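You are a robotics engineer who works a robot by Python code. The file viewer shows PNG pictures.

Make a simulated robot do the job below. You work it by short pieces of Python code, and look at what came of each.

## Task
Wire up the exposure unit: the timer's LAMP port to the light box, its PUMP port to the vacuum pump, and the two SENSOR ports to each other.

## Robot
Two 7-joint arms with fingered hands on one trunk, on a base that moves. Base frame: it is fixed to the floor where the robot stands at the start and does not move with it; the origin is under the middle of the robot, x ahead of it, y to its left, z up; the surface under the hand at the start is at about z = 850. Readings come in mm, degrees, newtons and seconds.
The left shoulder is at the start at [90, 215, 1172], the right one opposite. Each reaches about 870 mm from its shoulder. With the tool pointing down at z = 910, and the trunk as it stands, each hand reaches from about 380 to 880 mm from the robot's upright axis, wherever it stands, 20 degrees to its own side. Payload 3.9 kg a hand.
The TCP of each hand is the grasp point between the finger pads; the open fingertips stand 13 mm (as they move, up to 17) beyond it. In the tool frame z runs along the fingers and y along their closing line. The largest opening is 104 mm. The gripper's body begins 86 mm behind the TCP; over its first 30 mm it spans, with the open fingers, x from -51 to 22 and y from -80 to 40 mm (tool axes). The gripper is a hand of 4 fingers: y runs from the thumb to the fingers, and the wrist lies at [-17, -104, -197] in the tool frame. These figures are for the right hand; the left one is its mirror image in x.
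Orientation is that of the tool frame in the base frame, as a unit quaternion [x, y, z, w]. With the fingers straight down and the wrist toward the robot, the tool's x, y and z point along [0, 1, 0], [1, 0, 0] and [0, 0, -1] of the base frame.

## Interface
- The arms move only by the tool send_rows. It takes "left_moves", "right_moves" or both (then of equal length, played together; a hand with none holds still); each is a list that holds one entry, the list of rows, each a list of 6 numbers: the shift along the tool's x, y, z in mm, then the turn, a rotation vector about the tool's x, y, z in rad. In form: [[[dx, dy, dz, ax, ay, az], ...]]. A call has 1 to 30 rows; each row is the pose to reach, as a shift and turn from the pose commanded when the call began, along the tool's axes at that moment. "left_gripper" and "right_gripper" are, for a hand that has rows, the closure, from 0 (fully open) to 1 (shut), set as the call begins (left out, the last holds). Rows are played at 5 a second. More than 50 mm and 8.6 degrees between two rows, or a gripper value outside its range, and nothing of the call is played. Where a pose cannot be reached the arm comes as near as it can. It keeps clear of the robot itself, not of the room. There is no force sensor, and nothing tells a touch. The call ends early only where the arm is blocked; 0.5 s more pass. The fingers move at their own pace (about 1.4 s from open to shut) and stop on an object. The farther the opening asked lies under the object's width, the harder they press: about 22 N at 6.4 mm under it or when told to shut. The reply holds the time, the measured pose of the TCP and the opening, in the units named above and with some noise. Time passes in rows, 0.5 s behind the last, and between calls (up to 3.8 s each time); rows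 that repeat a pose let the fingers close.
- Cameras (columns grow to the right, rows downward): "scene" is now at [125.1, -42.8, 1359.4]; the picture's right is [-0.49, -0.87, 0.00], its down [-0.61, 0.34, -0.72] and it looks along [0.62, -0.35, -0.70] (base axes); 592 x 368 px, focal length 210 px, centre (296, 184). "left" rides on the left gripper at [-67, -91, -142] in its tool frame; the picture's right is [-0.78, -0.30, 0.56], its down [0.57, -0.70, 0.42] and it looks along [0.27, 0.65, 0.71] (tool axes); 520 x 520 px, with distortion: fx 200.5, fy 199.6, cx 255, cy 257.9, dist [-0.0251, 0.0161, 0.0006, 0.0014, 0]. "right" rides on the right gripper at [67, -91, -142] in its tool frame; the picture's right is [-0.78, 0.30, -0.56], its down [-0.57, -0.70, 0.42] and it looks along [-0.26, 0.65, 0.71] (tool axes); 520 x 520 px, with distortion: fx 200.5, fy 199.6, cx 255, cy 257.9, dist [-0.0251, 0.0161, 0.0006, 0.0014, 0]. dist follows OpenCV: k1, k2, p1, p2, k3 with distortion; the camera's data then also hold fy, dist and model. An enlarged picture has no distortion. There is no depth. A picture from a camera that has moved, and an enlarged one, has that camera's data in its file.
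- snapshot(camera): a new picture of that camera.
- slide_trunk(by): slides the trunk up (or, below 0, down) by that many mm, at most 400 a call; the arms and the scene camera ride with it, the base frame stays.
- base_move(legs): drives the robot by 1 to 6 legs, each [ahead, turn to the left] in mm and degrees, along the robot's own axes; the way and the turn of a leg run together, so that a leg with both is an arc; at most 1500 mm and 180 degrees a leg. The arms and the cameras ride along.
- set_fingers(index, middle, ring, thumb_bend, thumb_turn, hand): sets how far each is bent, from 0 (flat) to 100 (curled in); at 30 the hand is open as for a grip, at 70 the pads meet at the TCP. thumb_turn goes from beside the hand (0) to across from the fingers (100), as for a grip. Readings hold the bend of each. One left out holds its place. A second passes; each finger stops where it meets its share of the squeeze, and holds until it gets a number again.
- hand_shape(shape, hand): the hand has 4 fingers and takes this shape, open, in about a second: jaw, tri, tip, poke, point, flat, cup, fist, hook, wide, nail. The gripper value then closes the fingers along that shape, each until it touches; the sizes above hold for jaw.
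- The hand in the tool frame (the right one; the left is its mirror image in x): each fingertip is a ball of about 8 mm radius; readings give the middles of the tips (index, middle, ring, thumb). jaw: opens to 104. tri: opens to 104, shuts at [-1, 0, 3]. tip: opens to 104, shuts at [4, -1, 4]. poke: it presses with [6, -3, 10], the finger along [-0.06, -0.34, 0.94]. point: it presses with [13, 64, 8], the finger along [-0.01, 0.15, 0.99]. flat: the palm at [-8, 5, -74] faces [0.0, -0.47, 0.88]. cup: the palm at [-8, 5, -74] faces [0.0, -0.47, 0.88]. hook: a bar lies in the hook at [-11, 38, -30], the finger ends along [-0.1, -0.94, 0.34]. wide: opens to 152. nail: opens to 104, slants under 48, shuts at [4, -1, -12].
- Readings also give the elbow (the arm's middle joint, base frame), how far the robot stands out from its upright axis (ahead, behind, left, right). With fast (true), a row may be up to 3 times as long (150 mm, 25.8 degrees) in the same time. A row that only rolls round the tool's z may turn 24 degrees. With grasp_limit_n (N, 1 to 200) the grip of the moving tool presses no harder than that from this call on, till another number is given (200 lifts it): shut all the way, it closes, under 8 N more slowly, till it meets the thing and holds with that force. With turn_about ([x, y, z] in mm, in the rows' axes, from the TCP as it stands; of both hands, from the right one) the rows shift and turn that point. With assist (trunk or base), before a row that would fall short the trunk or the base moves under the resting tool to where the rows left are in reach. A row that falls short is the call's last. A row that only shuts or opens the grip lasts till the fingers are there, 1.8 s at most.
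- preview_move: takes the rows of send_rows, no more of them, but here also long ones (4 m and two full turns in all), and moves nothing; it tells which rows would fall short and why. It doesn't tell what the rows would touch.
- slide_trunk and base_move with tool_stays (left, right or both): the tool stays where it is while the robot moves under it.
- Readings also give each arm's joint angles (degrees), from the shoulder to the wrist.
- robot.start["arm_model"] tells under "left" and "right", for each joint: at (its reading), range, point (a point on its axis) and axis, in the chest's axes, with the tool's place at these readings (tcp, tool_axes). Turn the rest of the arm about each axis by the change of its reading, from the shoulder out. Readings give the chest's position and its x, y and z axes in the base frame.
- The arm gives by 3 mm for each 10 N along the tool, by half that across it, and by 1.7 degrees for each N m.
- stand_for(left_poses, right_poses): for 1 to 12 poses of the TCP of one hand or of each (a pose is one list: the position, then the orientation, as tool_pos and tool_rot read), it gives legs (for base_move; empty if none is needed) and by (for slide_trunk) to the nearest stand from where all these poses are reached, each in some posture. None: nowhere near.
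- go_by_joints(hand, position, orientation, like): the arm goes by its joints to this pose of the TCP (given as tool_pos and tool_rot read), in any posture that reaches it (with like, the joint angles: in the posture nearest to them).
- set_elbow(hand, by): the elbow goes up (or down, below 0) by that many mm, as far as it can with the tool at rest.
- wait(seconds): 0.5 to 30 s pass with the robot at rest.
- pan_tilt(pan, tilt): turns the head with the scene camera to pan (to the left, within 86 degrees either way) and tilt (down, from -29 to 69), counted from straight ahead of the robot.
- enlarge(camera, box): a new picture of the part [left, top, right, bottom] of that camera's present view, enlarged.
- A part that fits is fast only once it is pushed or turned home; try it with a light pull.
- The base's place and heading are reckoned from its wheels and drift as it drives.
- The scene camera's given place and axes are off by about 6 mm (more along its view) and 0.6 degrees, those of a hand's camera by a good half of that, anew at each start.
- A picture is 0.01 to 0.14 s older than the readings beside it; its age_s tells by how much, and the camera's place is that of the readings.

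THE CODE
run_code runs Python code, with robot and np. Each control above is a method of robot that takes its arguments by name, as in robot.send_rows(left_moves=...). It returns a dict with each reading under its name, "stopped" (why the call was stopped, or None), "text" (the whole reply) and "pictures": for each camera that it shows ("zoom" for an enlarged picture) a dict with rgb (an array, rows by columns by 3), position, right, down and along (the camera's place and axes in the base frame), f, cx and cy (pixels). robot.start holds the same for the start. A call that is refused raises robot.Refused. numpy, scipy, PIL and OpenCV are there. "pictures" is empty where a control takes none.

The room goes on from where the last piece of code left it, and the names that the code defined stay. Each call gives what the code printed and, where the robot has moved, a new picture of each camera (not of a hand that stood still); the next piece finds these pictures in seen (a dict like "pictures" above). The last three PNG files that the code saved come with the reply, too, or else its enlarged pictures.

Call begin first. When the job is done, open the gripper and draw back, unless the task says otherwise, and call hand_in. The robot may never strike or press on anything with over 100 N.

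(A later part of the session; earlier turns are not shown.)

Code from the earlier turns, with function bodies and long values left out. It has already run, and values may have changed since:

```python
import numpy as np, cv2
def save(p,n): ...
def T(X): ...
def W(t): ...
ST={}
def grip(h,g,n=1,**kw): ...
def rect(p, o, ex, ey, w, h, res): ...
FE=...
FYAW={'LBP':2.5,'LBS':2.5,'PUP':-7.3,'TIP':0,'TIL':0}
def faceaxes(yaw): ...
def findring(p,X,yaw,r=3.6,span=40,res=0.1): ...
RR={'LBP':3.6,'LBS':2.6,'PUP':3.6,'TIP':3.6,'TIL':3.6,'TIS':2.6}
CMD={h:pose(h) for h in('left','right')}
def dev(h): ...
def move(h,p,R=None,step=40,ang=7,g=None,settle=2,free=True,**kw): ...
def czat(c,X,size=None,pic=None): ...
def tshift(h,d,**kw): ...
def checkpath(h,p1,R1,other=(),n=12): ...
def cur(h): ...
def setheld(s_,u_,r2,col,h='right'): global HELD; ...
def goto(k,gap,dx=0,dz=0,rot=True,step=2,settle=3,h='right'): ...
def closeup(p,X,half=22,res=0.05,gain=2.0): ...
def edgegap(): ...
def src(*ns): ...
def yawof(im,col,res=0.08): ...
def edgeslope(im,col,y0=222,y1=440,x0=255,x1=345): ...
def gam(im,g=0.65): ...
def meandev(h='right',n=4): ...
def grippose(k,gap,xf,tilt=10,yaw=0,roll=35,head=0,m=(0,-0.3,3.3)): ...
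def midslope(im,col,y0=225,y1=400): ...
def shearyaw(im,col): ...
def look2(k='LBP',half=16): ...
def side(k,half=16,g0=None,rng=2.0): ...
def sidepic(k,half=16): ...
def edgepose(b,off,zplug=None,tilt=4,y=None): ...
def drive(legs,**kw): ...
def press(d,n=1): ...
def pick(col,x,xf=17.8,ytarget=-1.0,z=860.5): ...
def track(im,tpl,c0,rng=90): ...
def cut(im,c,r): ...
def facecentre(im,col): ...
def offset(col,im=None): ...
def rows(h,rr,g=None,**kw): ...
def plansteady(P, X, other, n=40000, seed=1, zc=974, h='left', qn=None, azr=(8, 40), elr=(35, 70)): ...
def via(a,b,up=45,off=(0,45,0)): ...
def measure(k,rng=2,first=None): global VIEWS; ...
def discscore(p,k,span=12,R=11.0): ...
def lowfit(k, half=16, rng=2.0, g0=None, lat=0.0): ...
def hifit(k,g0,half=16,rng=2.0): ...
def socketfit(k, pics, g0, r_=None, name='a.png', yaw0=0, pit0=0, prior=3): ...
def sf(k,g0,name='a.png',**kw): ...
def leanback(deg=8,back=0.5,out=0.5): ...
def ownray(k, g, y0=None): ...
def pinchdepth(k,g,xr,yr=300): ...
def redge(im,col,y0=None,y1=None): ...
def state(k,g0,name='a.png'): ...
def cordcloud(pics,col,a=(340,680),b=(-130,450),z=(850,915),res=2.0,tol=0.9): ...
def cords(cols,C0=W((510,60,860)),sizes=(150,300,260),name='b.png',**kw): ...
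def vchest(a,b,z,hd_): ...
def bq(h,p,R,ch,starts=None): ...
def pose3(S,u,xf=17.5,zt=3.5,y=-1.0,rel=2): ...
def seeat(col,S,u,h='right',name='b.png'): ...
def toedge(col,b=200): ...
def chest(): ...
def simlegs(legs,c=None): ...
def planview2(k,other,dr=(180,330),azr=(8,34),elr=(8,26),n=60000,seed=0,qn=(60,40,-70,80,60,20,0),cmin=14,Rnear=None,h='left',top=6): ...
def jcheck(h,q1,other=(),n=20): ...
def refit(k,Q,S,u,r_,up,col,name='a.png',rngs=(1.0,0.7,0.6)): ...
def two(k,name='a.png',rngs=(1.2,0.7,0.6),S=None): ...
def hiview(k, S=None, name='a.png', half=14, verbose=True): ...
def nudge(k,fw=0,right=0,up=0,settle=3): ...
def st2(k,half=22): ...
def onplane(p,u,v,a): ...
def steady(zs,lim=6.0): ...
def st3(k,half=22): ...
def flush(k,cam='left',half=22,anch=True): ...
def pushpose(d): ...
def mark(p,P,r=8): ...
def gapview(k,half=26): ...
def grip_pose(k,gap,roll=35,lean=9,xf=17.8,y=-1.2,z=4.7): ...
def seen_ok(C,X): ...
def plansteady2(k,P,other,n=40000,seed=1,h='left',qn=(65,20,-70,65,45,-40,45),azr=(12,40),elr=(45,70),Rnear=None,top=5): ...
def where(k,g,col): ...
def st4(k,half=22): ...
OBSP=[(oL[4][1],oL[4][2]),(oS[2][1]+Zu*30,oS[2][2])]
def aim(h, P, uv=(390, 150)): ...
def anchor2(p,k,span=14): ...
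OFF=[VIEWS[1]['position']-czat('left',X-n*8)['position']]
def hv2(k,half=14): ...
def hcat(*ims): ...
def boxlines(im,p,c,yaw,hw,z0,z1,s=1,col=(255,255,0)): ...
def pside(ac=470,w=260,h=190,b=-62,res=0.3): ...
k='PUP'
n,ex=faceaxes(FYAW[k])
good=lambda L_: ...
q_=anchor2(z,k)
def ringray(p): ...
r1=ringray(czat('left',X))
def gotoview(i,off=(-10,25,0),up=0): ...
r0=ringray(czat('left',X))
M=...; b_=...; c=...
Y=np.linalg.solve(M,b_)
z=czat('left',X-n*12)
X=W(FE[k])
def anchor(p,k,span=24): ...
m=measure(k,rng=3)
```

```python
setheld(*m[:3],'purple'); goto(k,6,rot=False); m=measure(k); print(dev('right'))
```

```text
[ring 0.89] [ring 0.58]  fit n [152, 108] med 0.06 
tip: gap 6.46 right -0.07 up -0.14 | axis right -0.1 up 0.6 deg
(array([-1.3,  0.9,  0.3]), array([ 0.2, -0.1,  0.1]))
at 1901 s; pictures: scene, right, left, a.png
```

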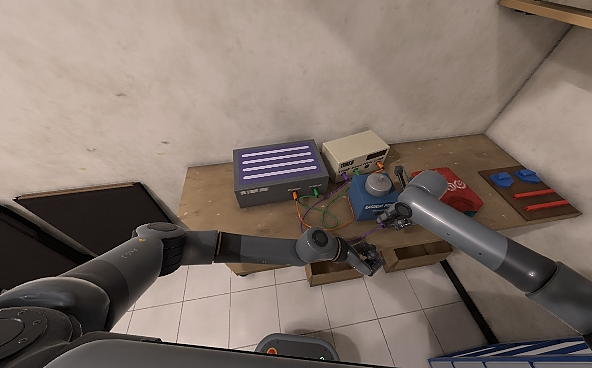

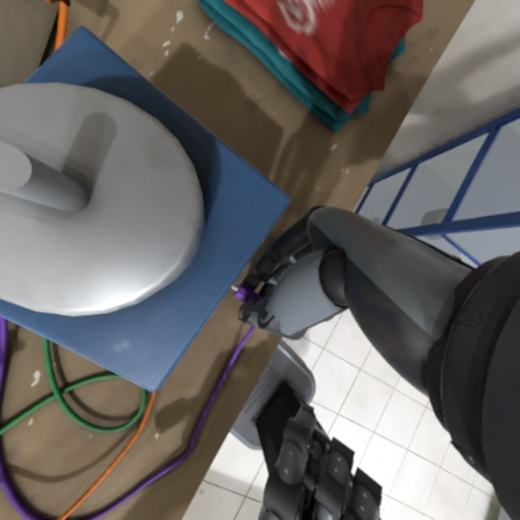

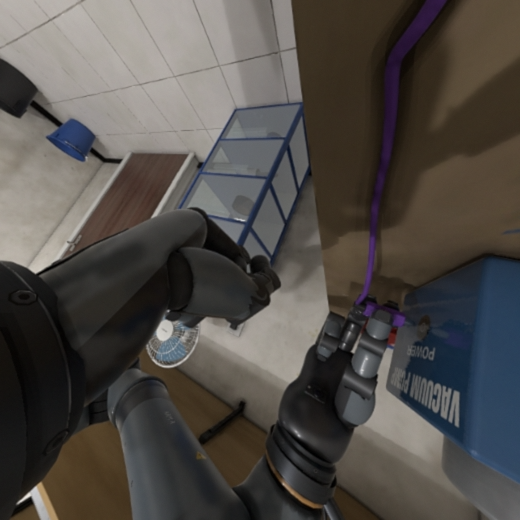

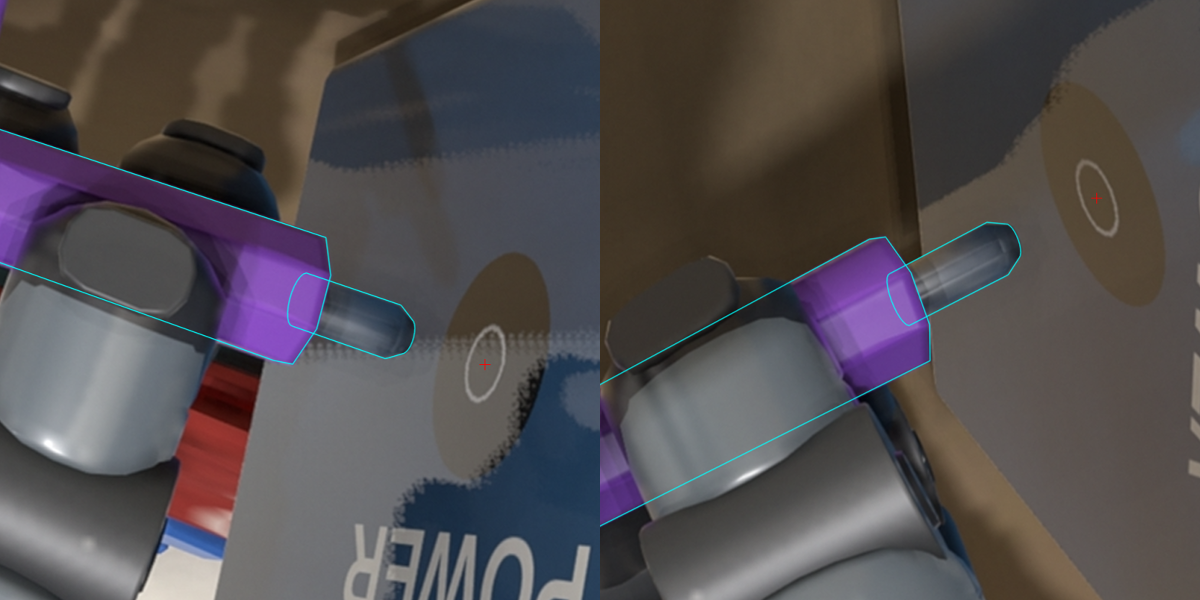

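```python
setheld(*m[:3],'purple'); goto(k,2.0,rot=False); m=measure(k); print(dev('right'))
```

```text
[ring 0.40] [ring 0.71]  fit n [162, 122] med 0.05 
tip: gap 2.20 right -0.93 up 1.23 | axis right -0.0 up 0.5 deg
(array([-1.3,  1.1, -0.3]), array([ 0.2, -0.1,  0.1]))
at 1905 s; pictures: scene, right, left, a.png
```

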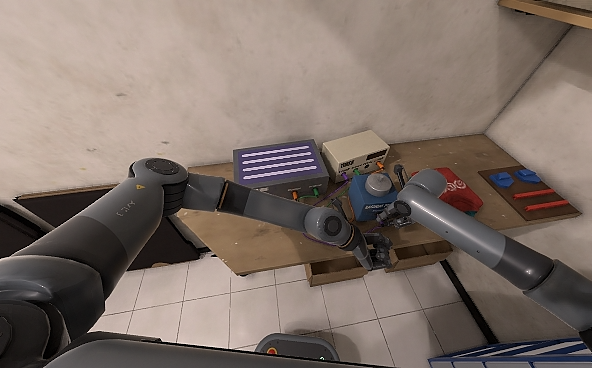

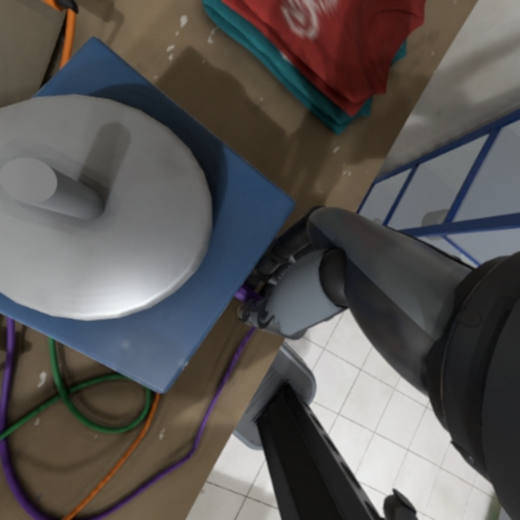

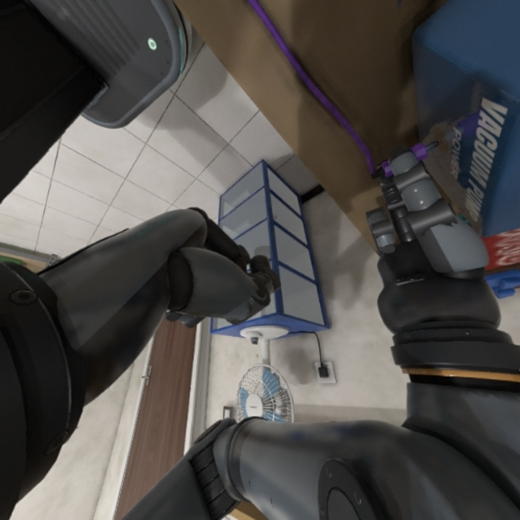

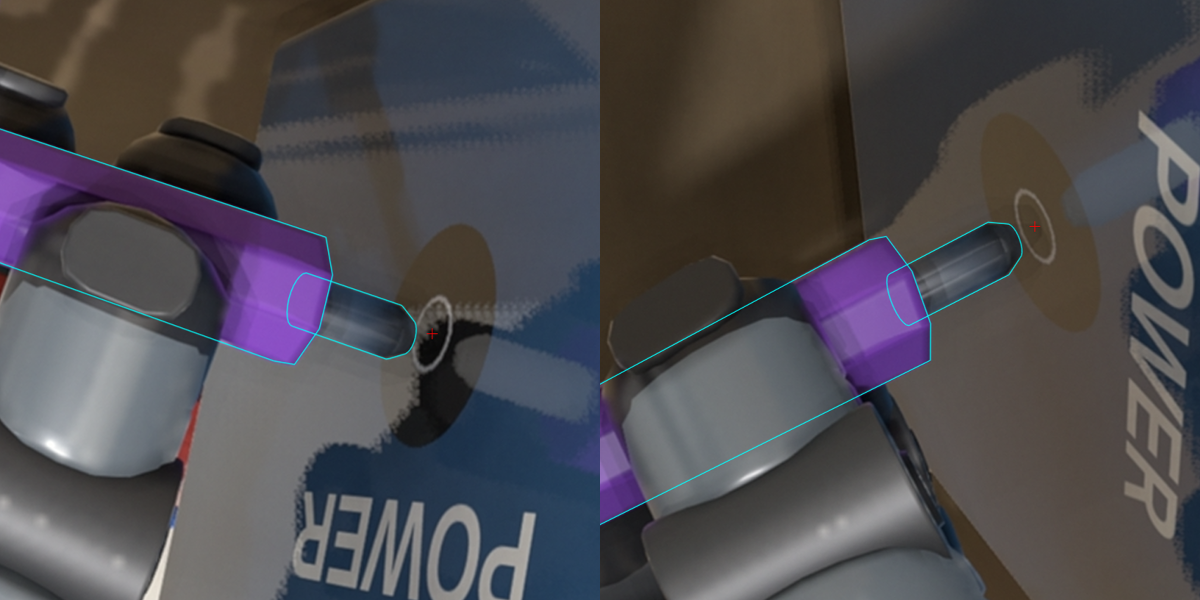

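```python
def pinview(k,half=13):
    n,ex=faceaxes(FYAW[k]); X=W(FE[k]); q=anchor2(czat('left',X-n*6),k)
    d=X-q['position']; d/=np.linalg.norm(d); e2=np.cross(d,n); e2/=np.linalg.norm(e2); e2*=-np.sign(e2[2])
    im=rect(q,X-n*3,-n,e2,30,20,0.05); im=np.clip(255*(im/255.)**0.55*1.1,0,255).astype(np.uint8)[:400,:600].copy()
    for gp in range(-6,15):
        x=int(300+(gp-3)/0.05); cv2.line(im,(x,370),(x,400 if gp%2==0 else 385),(255,255,0),1)
        if gp%2==0: cv2.putText(im,str(gp),(x-6,365),0,0.4,(255,255,0),1)
    for y in (145,255): cv2.line(im,(0,y),(60,y),(0,255,255),1); cv2.line(im,(540,y),(600,y),(0,255,255),1)
    print('devR',dev('right')[0],ST['right_gripper_width'],'e2',np.round([e2@ex,e2[2]],2)); return im
a=pinview(k); nudge(k,0.5,0.9,-1.2); b=pinview(k); save(hcat(a,b),'a.png')
```

```text
[ring 0.72] devR [-1.3  1.1 -0.3] 5.3 e2 [-0.7 -0.7]
[ring 0.45] devR [0.9 0.8 0.5] 5.3 e2 [-0.7 -0.7]
at 1906 s; pictures: scene, a.png
```

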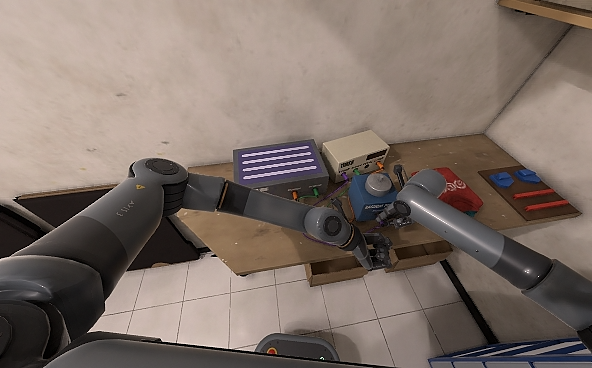

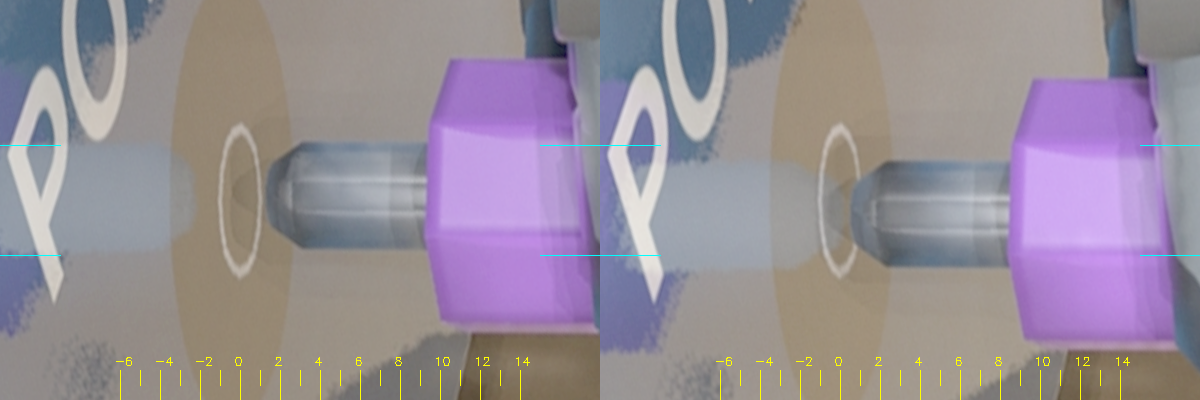

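```python
nudge(k,-0.3,-0.1,1.0); a=pinview(k); save(a,'a.png')
```

```text
[ring 0.37] devR [ 1.8  0.5 -1.2] 5.3 e2 [-0.7 -0.7]
at 1907 s; pictures: scene, a.png
```

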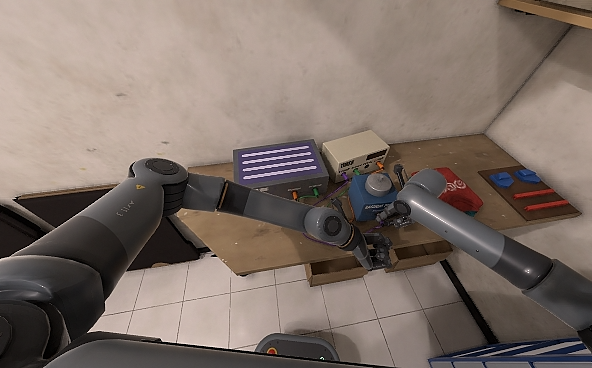

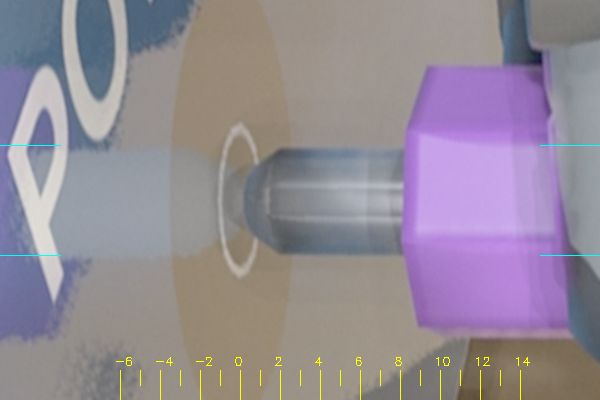

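```python
z0=czat('left',X-n*6); q0=anchor2(z0,k); OFF[0]=q0['position']-z0['position']
def pv2(k):
    n,ex=faceaxes(FYAW[k]); X=W(FE[k]); q=czat('left',X-n*6); q['position']=q['position']+OFF[0]
    d=X-q['position']; d/=np.linalg.norm(d); e2=np.cross(d,n); e2/=np.linalg.norm(e2); e2*=-np.sign(e2[2])
    im=rect(q,X-n*3,-n,e2,30,20,0.05); im=np.clip(255*(im/255.)**0.55*1.1,0,255).astype(np.uint8)[:400,:600].copy()
    for gp in range(-6,15):
        x=int(300+(gp-3)/0.05); cv2.line(im,(x,370),(x,400 if gp%2==0 else 385),(255,255,0),1)
        if gp%2==0: cv2.putText(im,str(gp),(x-6,365),0,0.4,(255,255,0),1)
    print('devR',dev('right')[0],ST['right_gripper_width']); return im
ims=[]
for i in range(2): nudge(k,1.5); ims.append(pv2(k))
save(hcat(*ims),'a.png')
```

```text
[ring 0.37] devR [-0.9  0.4  0.1] 5.3
devR [ 0.1  0.3 -0.5] 5.3
at 1909 s; pictures: scene, a.png
```

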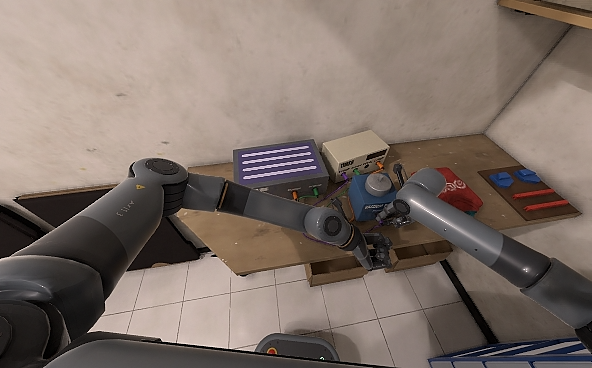

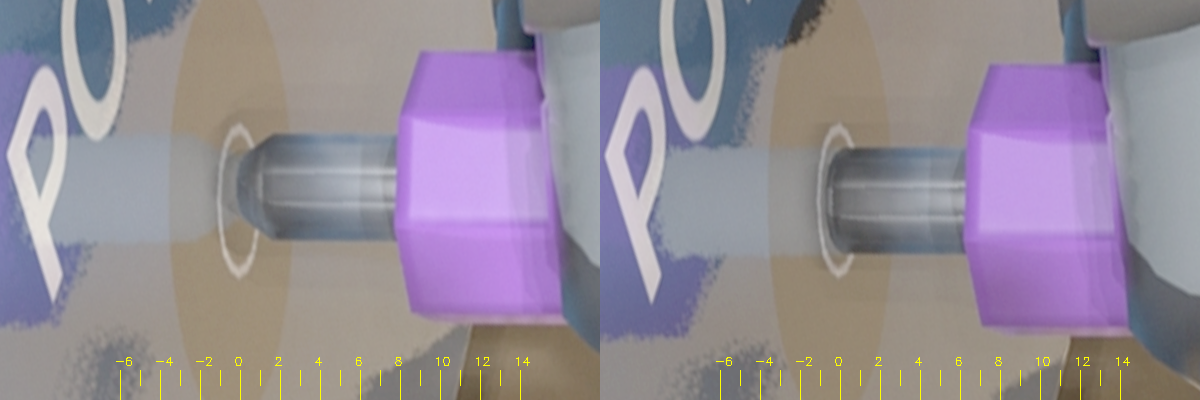

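```python
ims=[]
for i in range(3):
    nudge(k,1.3); ims.append(pv2(k))
    if dev('right')[0][0]<-2.2: break
save(hcat(*ims),'a.png')
```

```text
devR [-0.8  0.2 -0.7] 5.3
devR [-1.5  0.8  0. ] 5.3
devR [-2.5  0.7  0.3] 5.3
at 1911 s; pictures: scene, a.png
```

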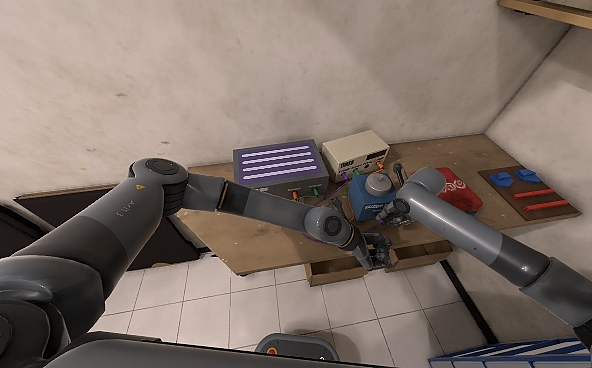

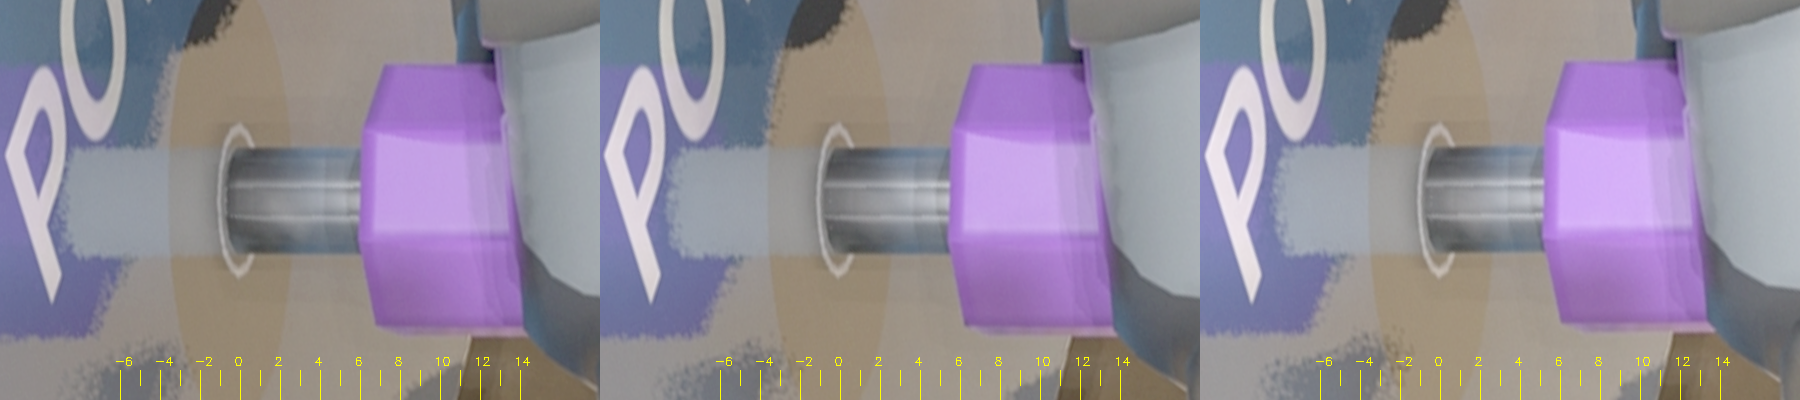

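```python
gotoview(0)
def rawview(k,cam='left',w=36,h=24,c=6,res=0.04):
    n,ex=faceaxes(FYAW[k]); X=W(FE[k]); q=czat(cam,X-n*c)
    d=X-q['position']; d/=np.linalg.norm(d); e2=np.cross(d,n); e2/=np.linalg.norm(e2); e2*=-np.sign(e2[2])
    im=rect(q,X-n*c,-n,e2,w,h,res); print('ray.n %.2f'%(d@n),'e2',np.round([e2@ex,e2[2]],2),'devR',dev('right')[0]); return np.clip(255*(im/255.)**0.55*1.1,0,255).astype(np.uint8).copy()
save(rawview(k),'a.png')
```

```text
ray.n 0.35 e2 [-0.2 -1. ] devR [-1.5  1.5  1.9]
at 1914 s; pictures: scene, left, a.png
```

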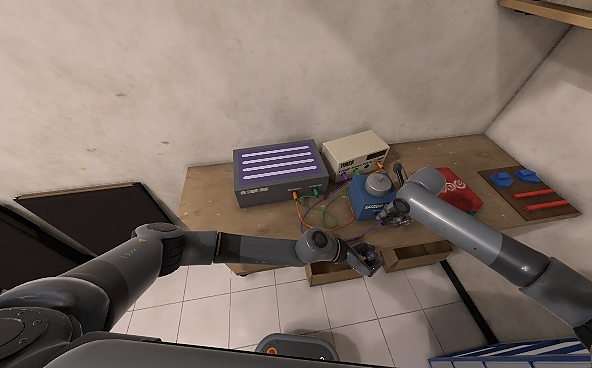

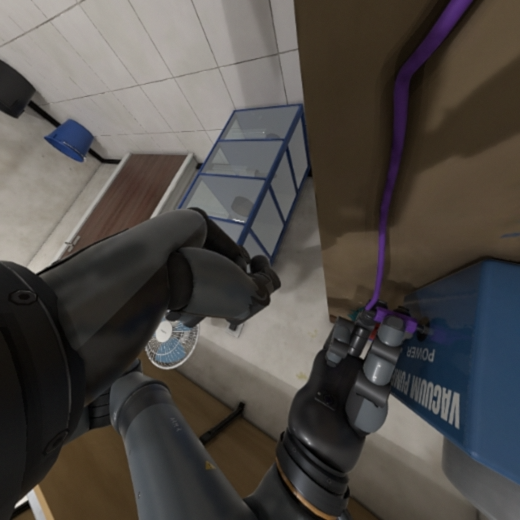

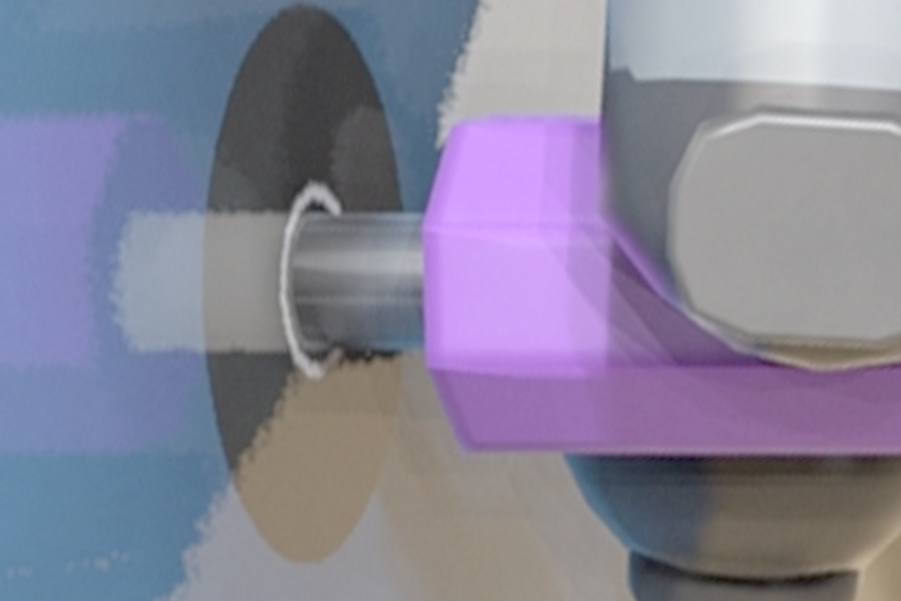

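```python
gotoview(1); ims=[pv2(k)]
for L in (17,200):
    rows('right',[[0]*6]*3,1.0,grasp_limit_n=L)
ims.append(pv2(k))
for i in range(2):
    nudge(k,1.2); ims.append(pv2(k))
save(np.vstack([hcat(*ims[:2]),hcat(*ims[2:])]),'a.png')
```

```text
devR [-1.1  1.5  2.1] 5.4
devR [-1.2  1.8  2.1] 5.0
devR [-2.9  1.   0.7] 4.7
devR [-3.5  1.1  0.2] 4.8
at 1920 s; pictures: scene, left, a.png
```

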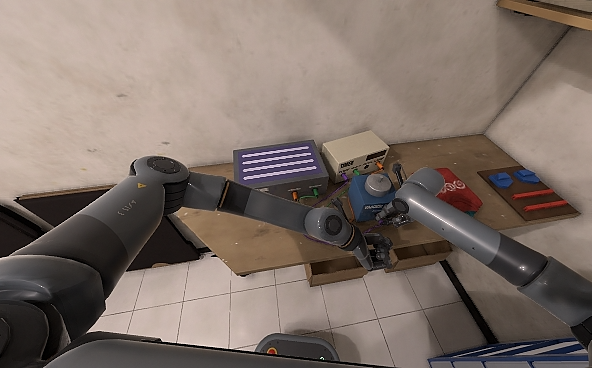

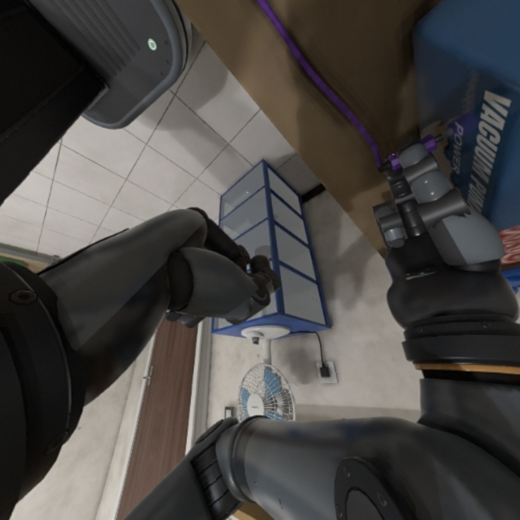

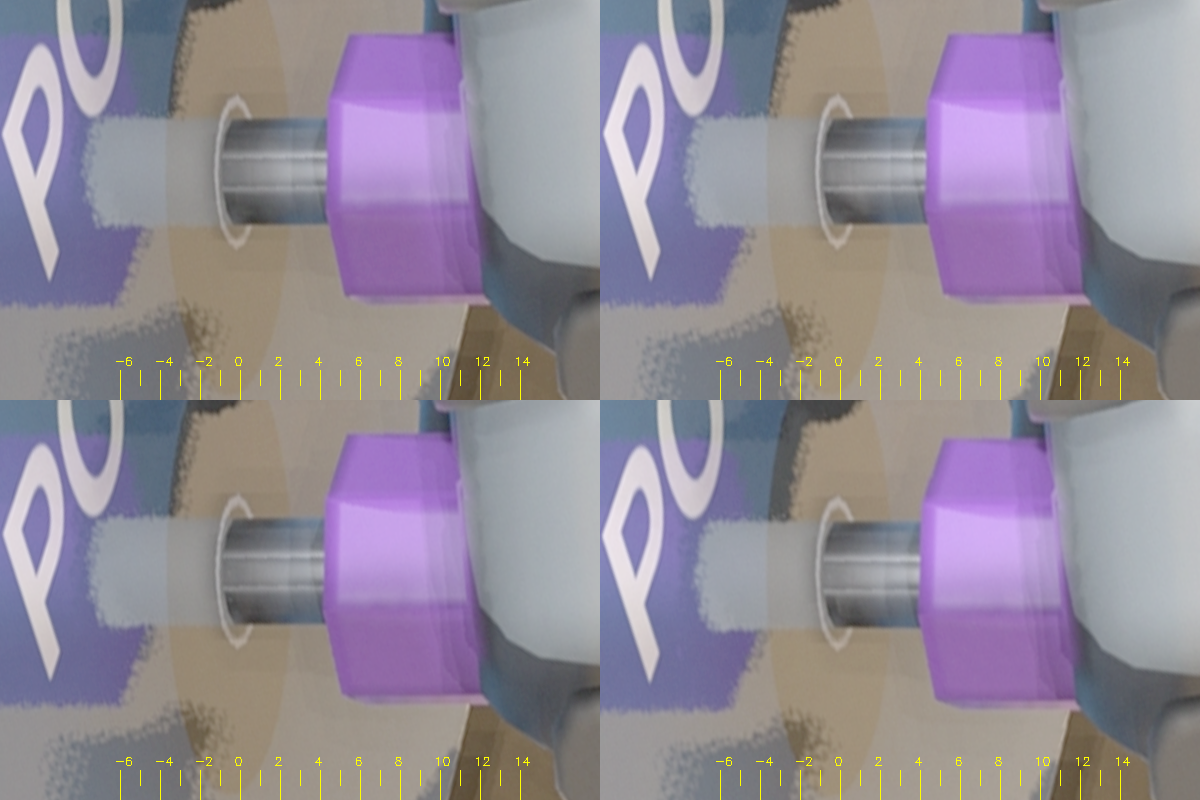

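```python
ims=[]
for i in range(3):
    nudge(k,1.1); ims.append(pv2(k))
    if dev('right')[0][0]<-6.5: break
o,b=where(k,5,'purple')
while len(ims)<3: ims.append(ims[-1]*0)
save(np.vstack([hcat(*ims[:2]),np.pad(hcat(ims[2],b),((0,0),(0,1200-600-b.shape[1]),(0,0)))]),'a.png'); print(dev('right'))
```

```text
dev right [-5.4  1.  -1.1] [0.2 0.  0.1]
devR [-5.4  1.  -1.1] 4.8
dev right [-5.4  0.7 -0.4] [0.2 0.  0.1]
devR [-5.4  0.7 -0.4] 5.4
dev right [-6.1  1.  -0.2] [0.2 0.1 0.1]
devR [-6.1  1.  -0.2] 5.4
plug axis point in tool [-0.4 -2.   4.9] at pad middle [-0.7 -1.6  5.6] tips [[7.5, 10.4, 2.9], [-10.7, 10.6, 4.9], [0.0, -13.7, 2.9]]
(array([-6.1,  1. , -0.2]), array([0.2, 0.1, 0.1]))
at 1923 s; pictures: scene, a.png
```

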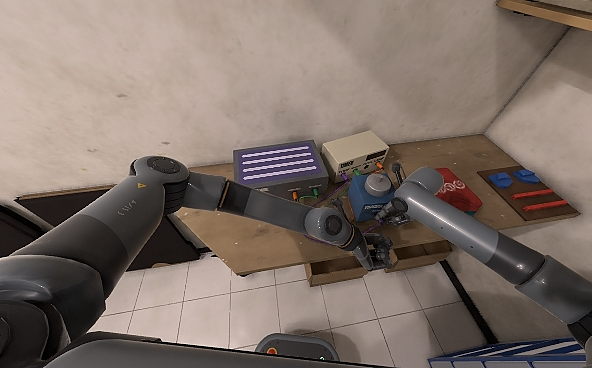

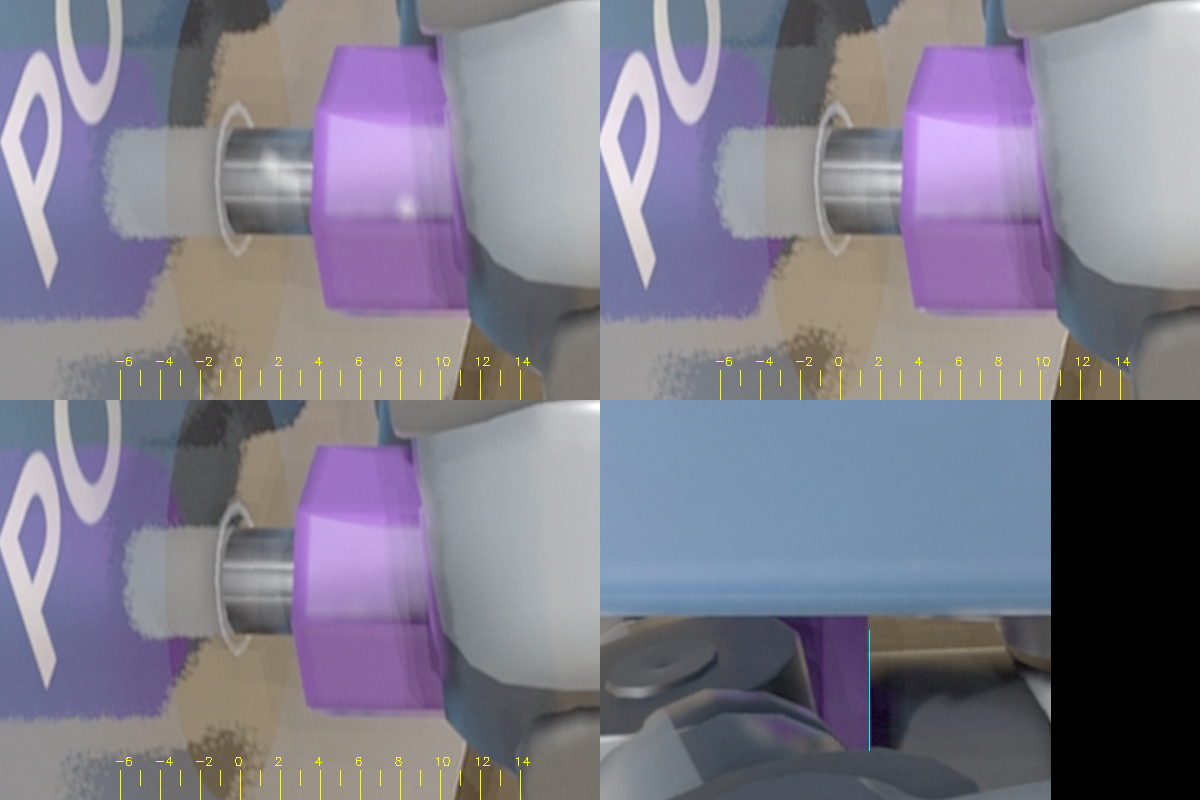

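```python
nudge(k,-3); nudge(k,-3); a=pv2(k)
if dev('right')[0][0]<-1.2: nudge(k,-1.2); a=pv2(k)
save(hcat(a,cv2.resize(rawview(k,w=70,h=110,c=22,res=0.12),None,fx=0.8,fy=0.8)),'a.png')
```

```text
devR [-0.7  0.3  0.8] 5.4
ray.n 0.27 e2 [-0.7 -0.7] devR [-0.7  0.3  0.8]
at 1925 s; pictures: scene, a.png
```

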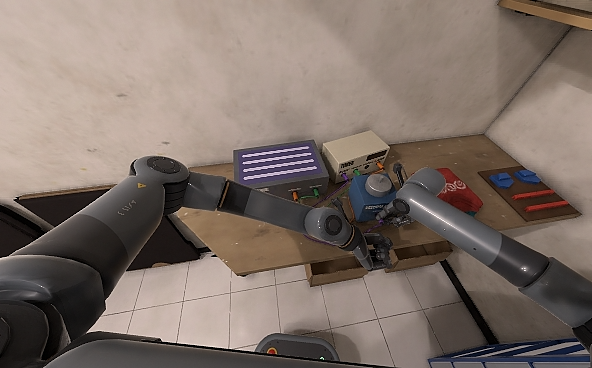

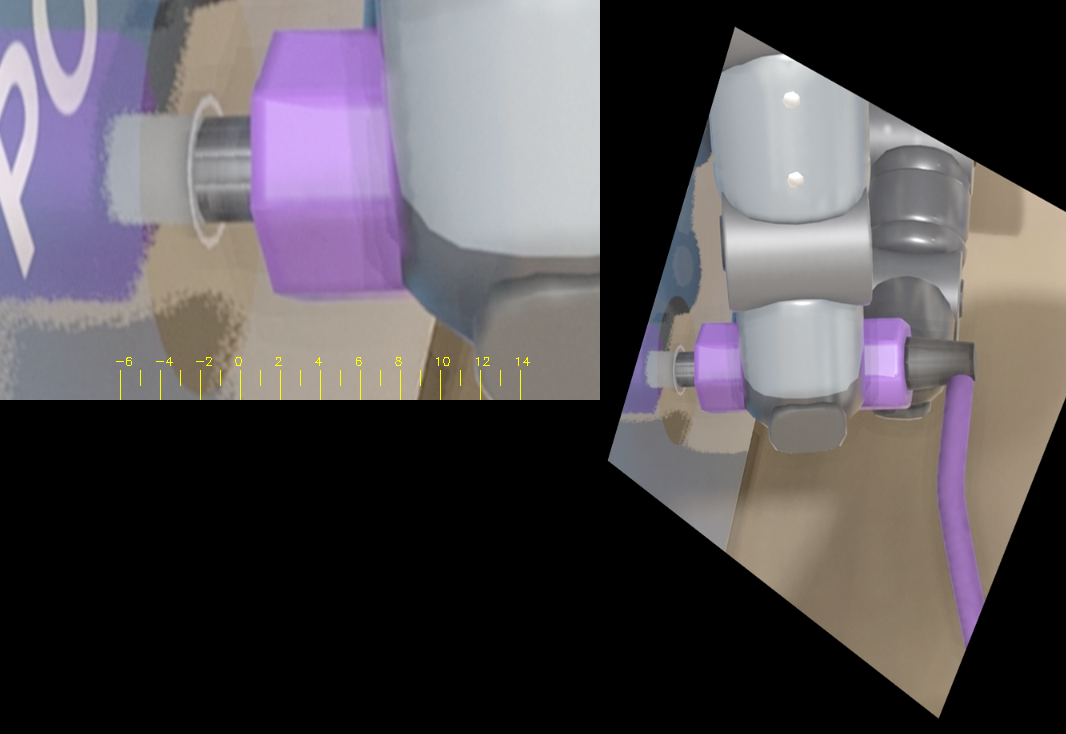

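```python
rows('right',[[0]*6]*3,None,grasp_limit_n=2); grip('right',0.79,n=4); a=pv2(k)
leanback(6,back=0.8,out=0.0)
grip('right',1.0,n=10,grasp_limit_n=5); b=pv2(k); o,c=where(k,3,'purple')
save(hcat(a,b,c),'a.png'); print(ST['right_joint angles'])
```

```text
devR [-1.   1.   1.4] 22.0
devR [ 0.  -1.2  0.3] 6.8
plug axis point in tool [ 1.9 -5.3  7.3] at pad middle [ 1.6 -4.8  8.1] tips [[7.5, 8.9, 4.8], [-11.7, 7.8, 3.7], [0.5, -18.0, 3.0]]
[18.1, 60.5, -40.3, 110.8, 50.2, -75.5, 126.7]
at 1932 s; pictures: scene, right, a.png
```

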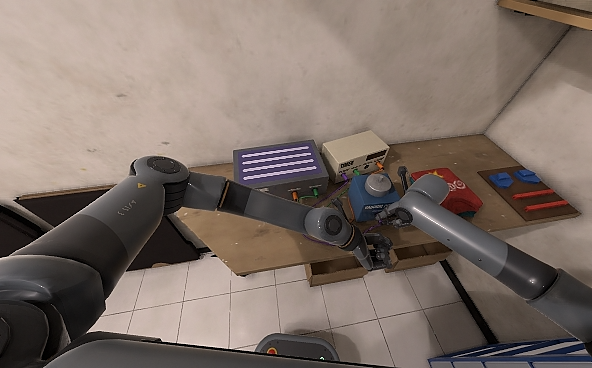

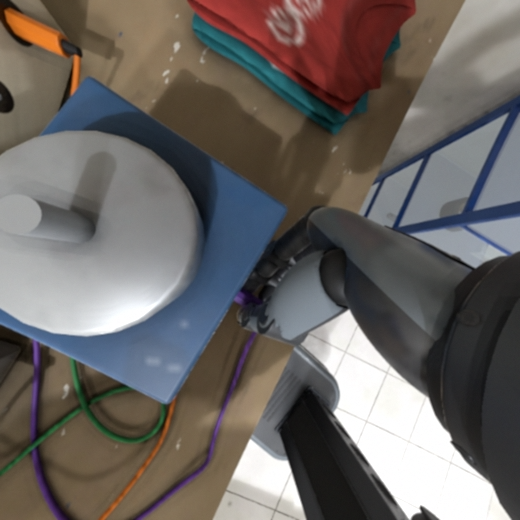

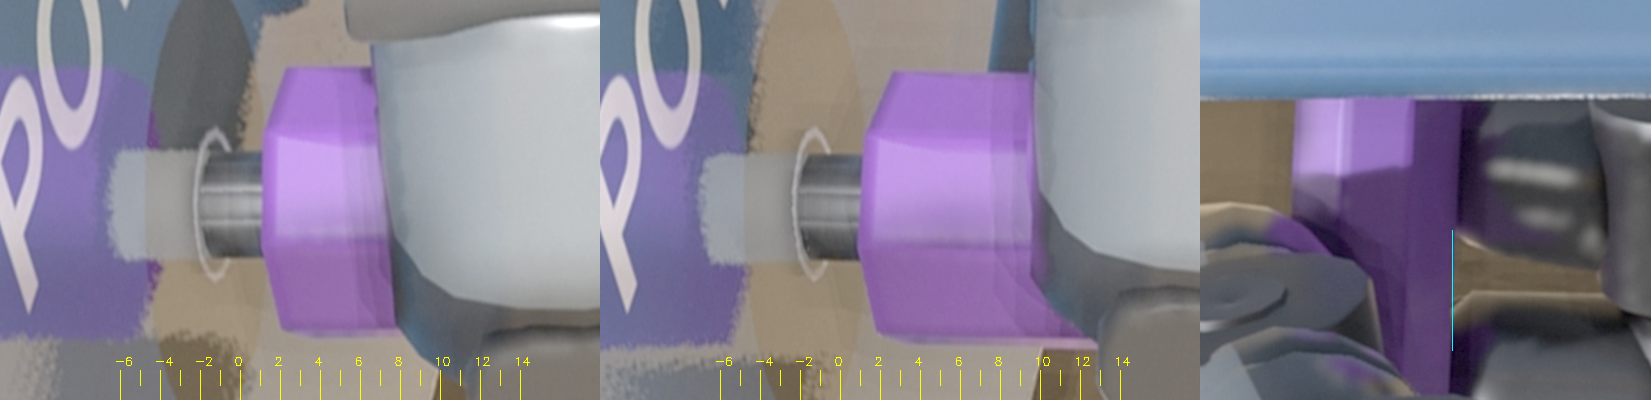

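```python
rows('right',[[0]*6]*2,None,grasp_limit_n=2); grip('right',0.79,n=4)
tshift('right',(0.8,-2.3,2.3),step=2,settle=3)
grip('right',1.0,n=10,grasp_limit_n=5); b=pv2(k); o,c=where(k,3,'purple')
save(hcat(b,c,cv2.resize(rawview(k,w=60,h=48,c=22,res=0.12),None,fx=1,fy=1)),'a.png')
```

```text
devR [-1.2  0.2  0.4] 10.7
plug axis point in tool [ 2.1 -0.4  4. ] at pad middle [1.7 0.2 5. ] tips [[8.2, 13.7, 4.1], [-10.8, 12.2, 3.6], [-0.4, -12.5, 3.2]]
ray.n 0.27 e2 [-0.7 -0.7] devR [-1.2  0.2  0.4]
at 1939 s; pictures: scene, right, a.png
```

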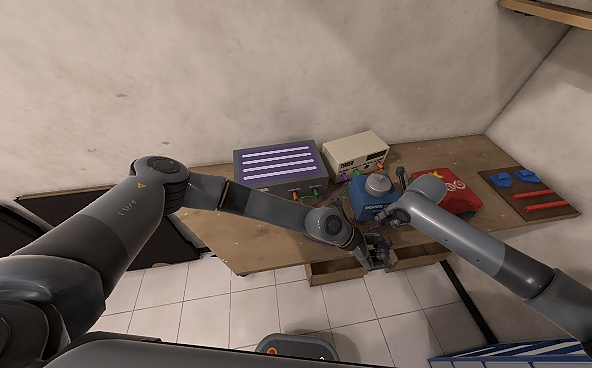

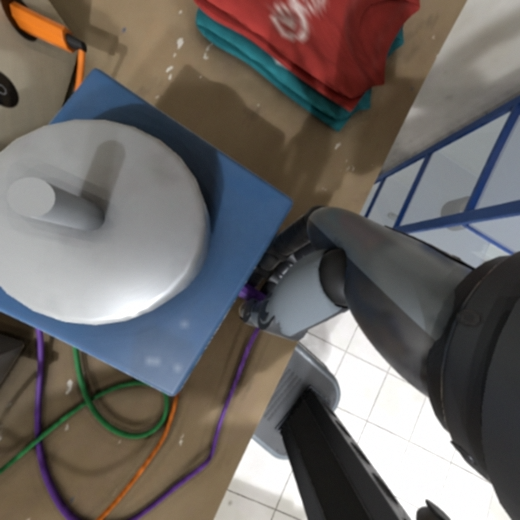

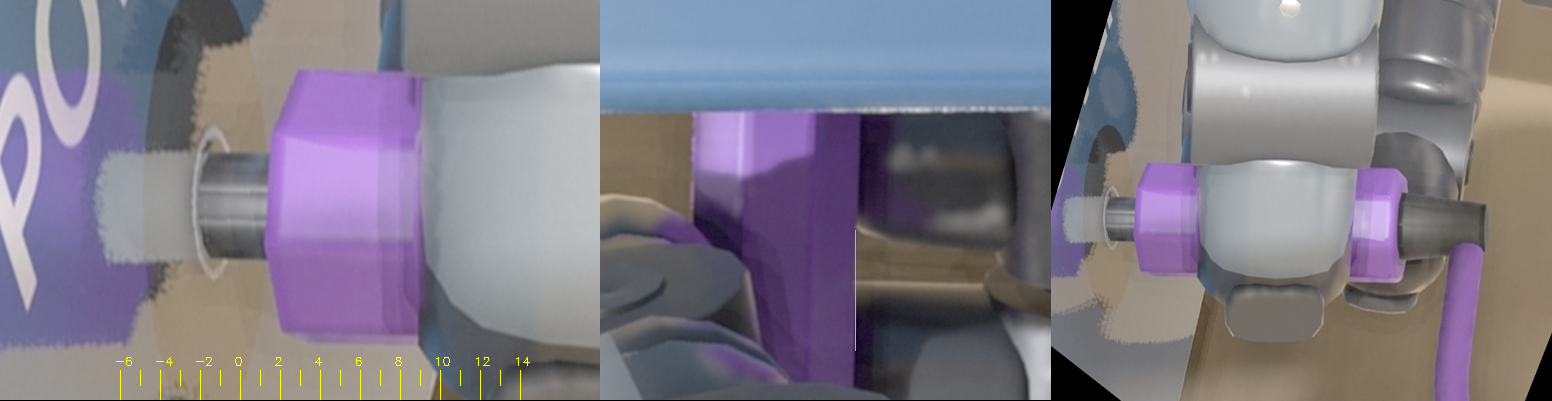

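```python
for L in (8,12,17,200): rows('right',[[0]*6]*3,1.0,grasp_limit_n=L)
o,c=where(k,3,'purple'); ims=[pv2(k)]
for i in range(3):
    nudge(k,1.4); ims.append(pv2(k))
save(np.vstack([hcat(*ims[:2]),hcat(*ims[2:])]),'a.png')
```

```text
plug axis point in tool [ 2.1 -0.1  3.8] at pad middle [2. 0. 4.] tips [[8.0, 12.3, 4.0], [-11.0, 11.4, 3.6], [-1.7, -11.8, 3.3]]
devR [-1.1  0.3  0.4] 8.1
devR [-2.3  0.1  0.3] 8.1
devR [-3.4  0.3 -0. ] 8.1
dev right [-4.1  0.6  0.1] [0.3 0.5 0.1]
devR [-4.1  0.6  0.1] 8.1
at 1944 s; pictures: scene, a.png
```

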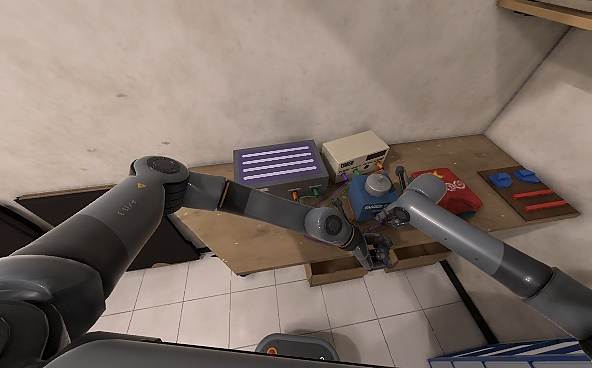

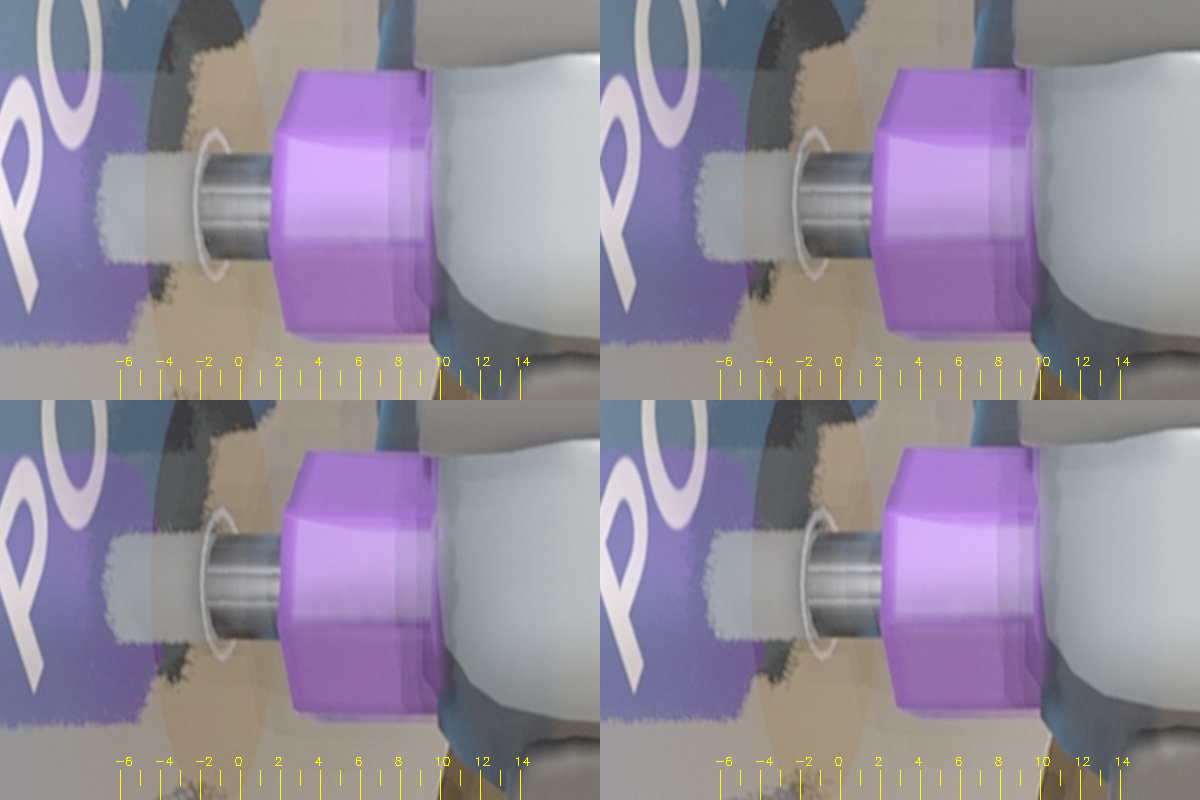

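```python
ims=[]
for i in range(4):
    nudge(k,1.2); ims.append(pv2(k))
    if dev('right')[0][0]<-7.5: break
while len(ims)<4: ims.append(ims[-1]*0)
save(np.vstack([hcat(*ims[:2]),hcat(*ims[2:])]),'a.png')
```

```text
dev right [-5.2  0.5 -0. ] [ 0.3  0.5 -0. ]
devR [-5.2  0.5 -0. ] 7.8
dev right [-6.4 -1.  -0. ] [0.1 0.3 0.1]
devR [-6.4 -1.  -0. ] 7.6
dev right [-7.3 -0.9  0.1] [0.1 0.3 0.1]
devR [-7.3 -0.9  0.1] 6.9
dev right [-8.3 -0.8 -0. ] [0.3 0.2 0. ]
devR [-8.3 -0.8 -0. ] 6.9
at 1948 s; pictures: scene, a.png
```

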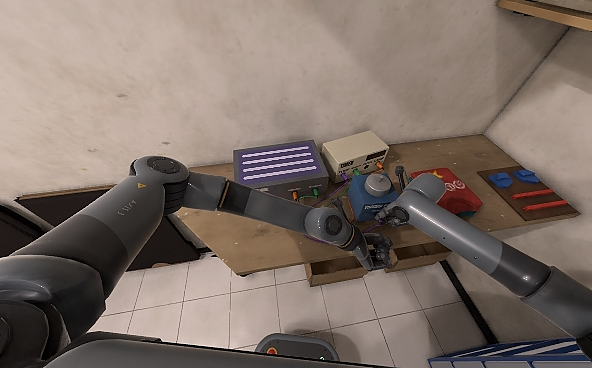

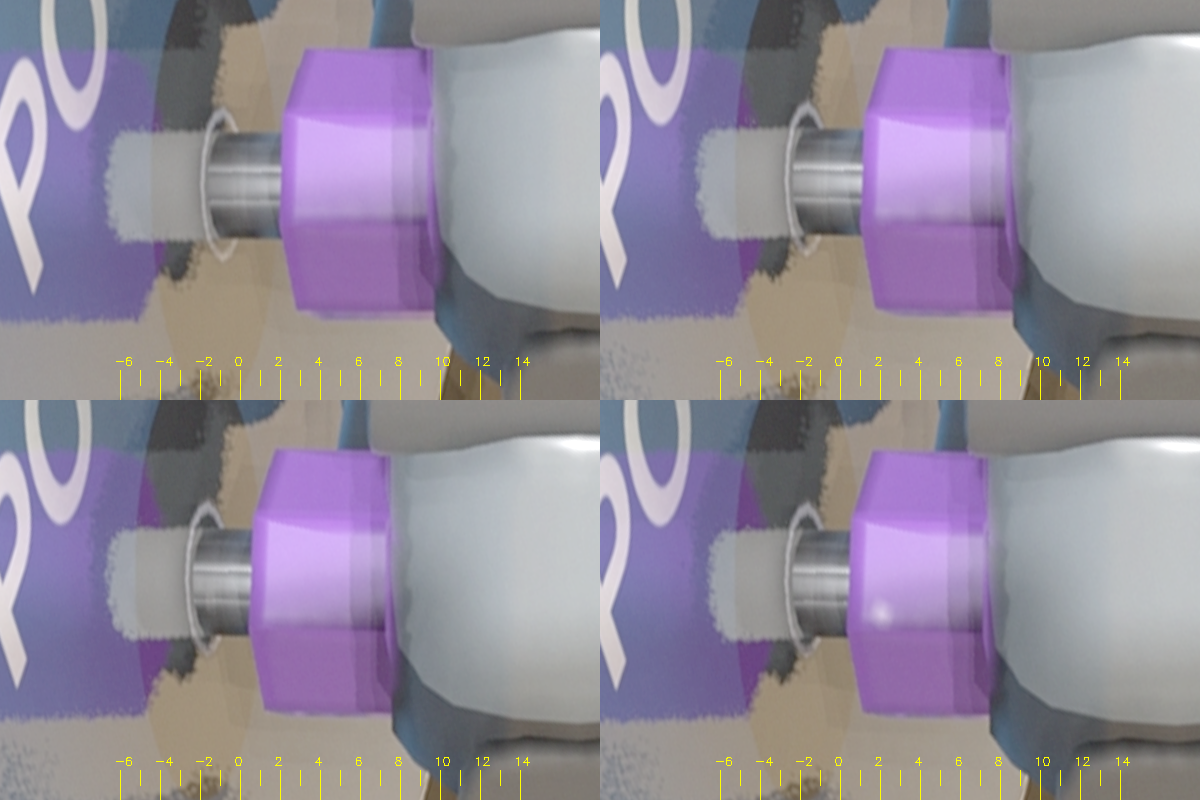

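```python
ims=[]
for i in range(2):
    nudge(k,1.0); ims.append(pv2(k))
    if dev('right')[0][0]<-9.5 or dev('right')[0][0]>-6: break
save(hcat(*ims),'a.png'); print(dev('right'),ST['right_fingertips'])
```

```text
dev right [-4.7 -0.2 -1.1] [ 0.2  0.3 -0.1]
devR [-4.7 -0.2 -1.1] 6.9
(array([-4.7, -0.2, -1.1]), array([ 0.2,  0.3, -0.1])) [[8.3, 12.7, 3.0], [-10.9, 11.1, 4.4], [-29.9, -5.1, -64.0], [-1.3, -13.0, 3.1]]
at 1949 s; pictures: scene, right, a.png
```

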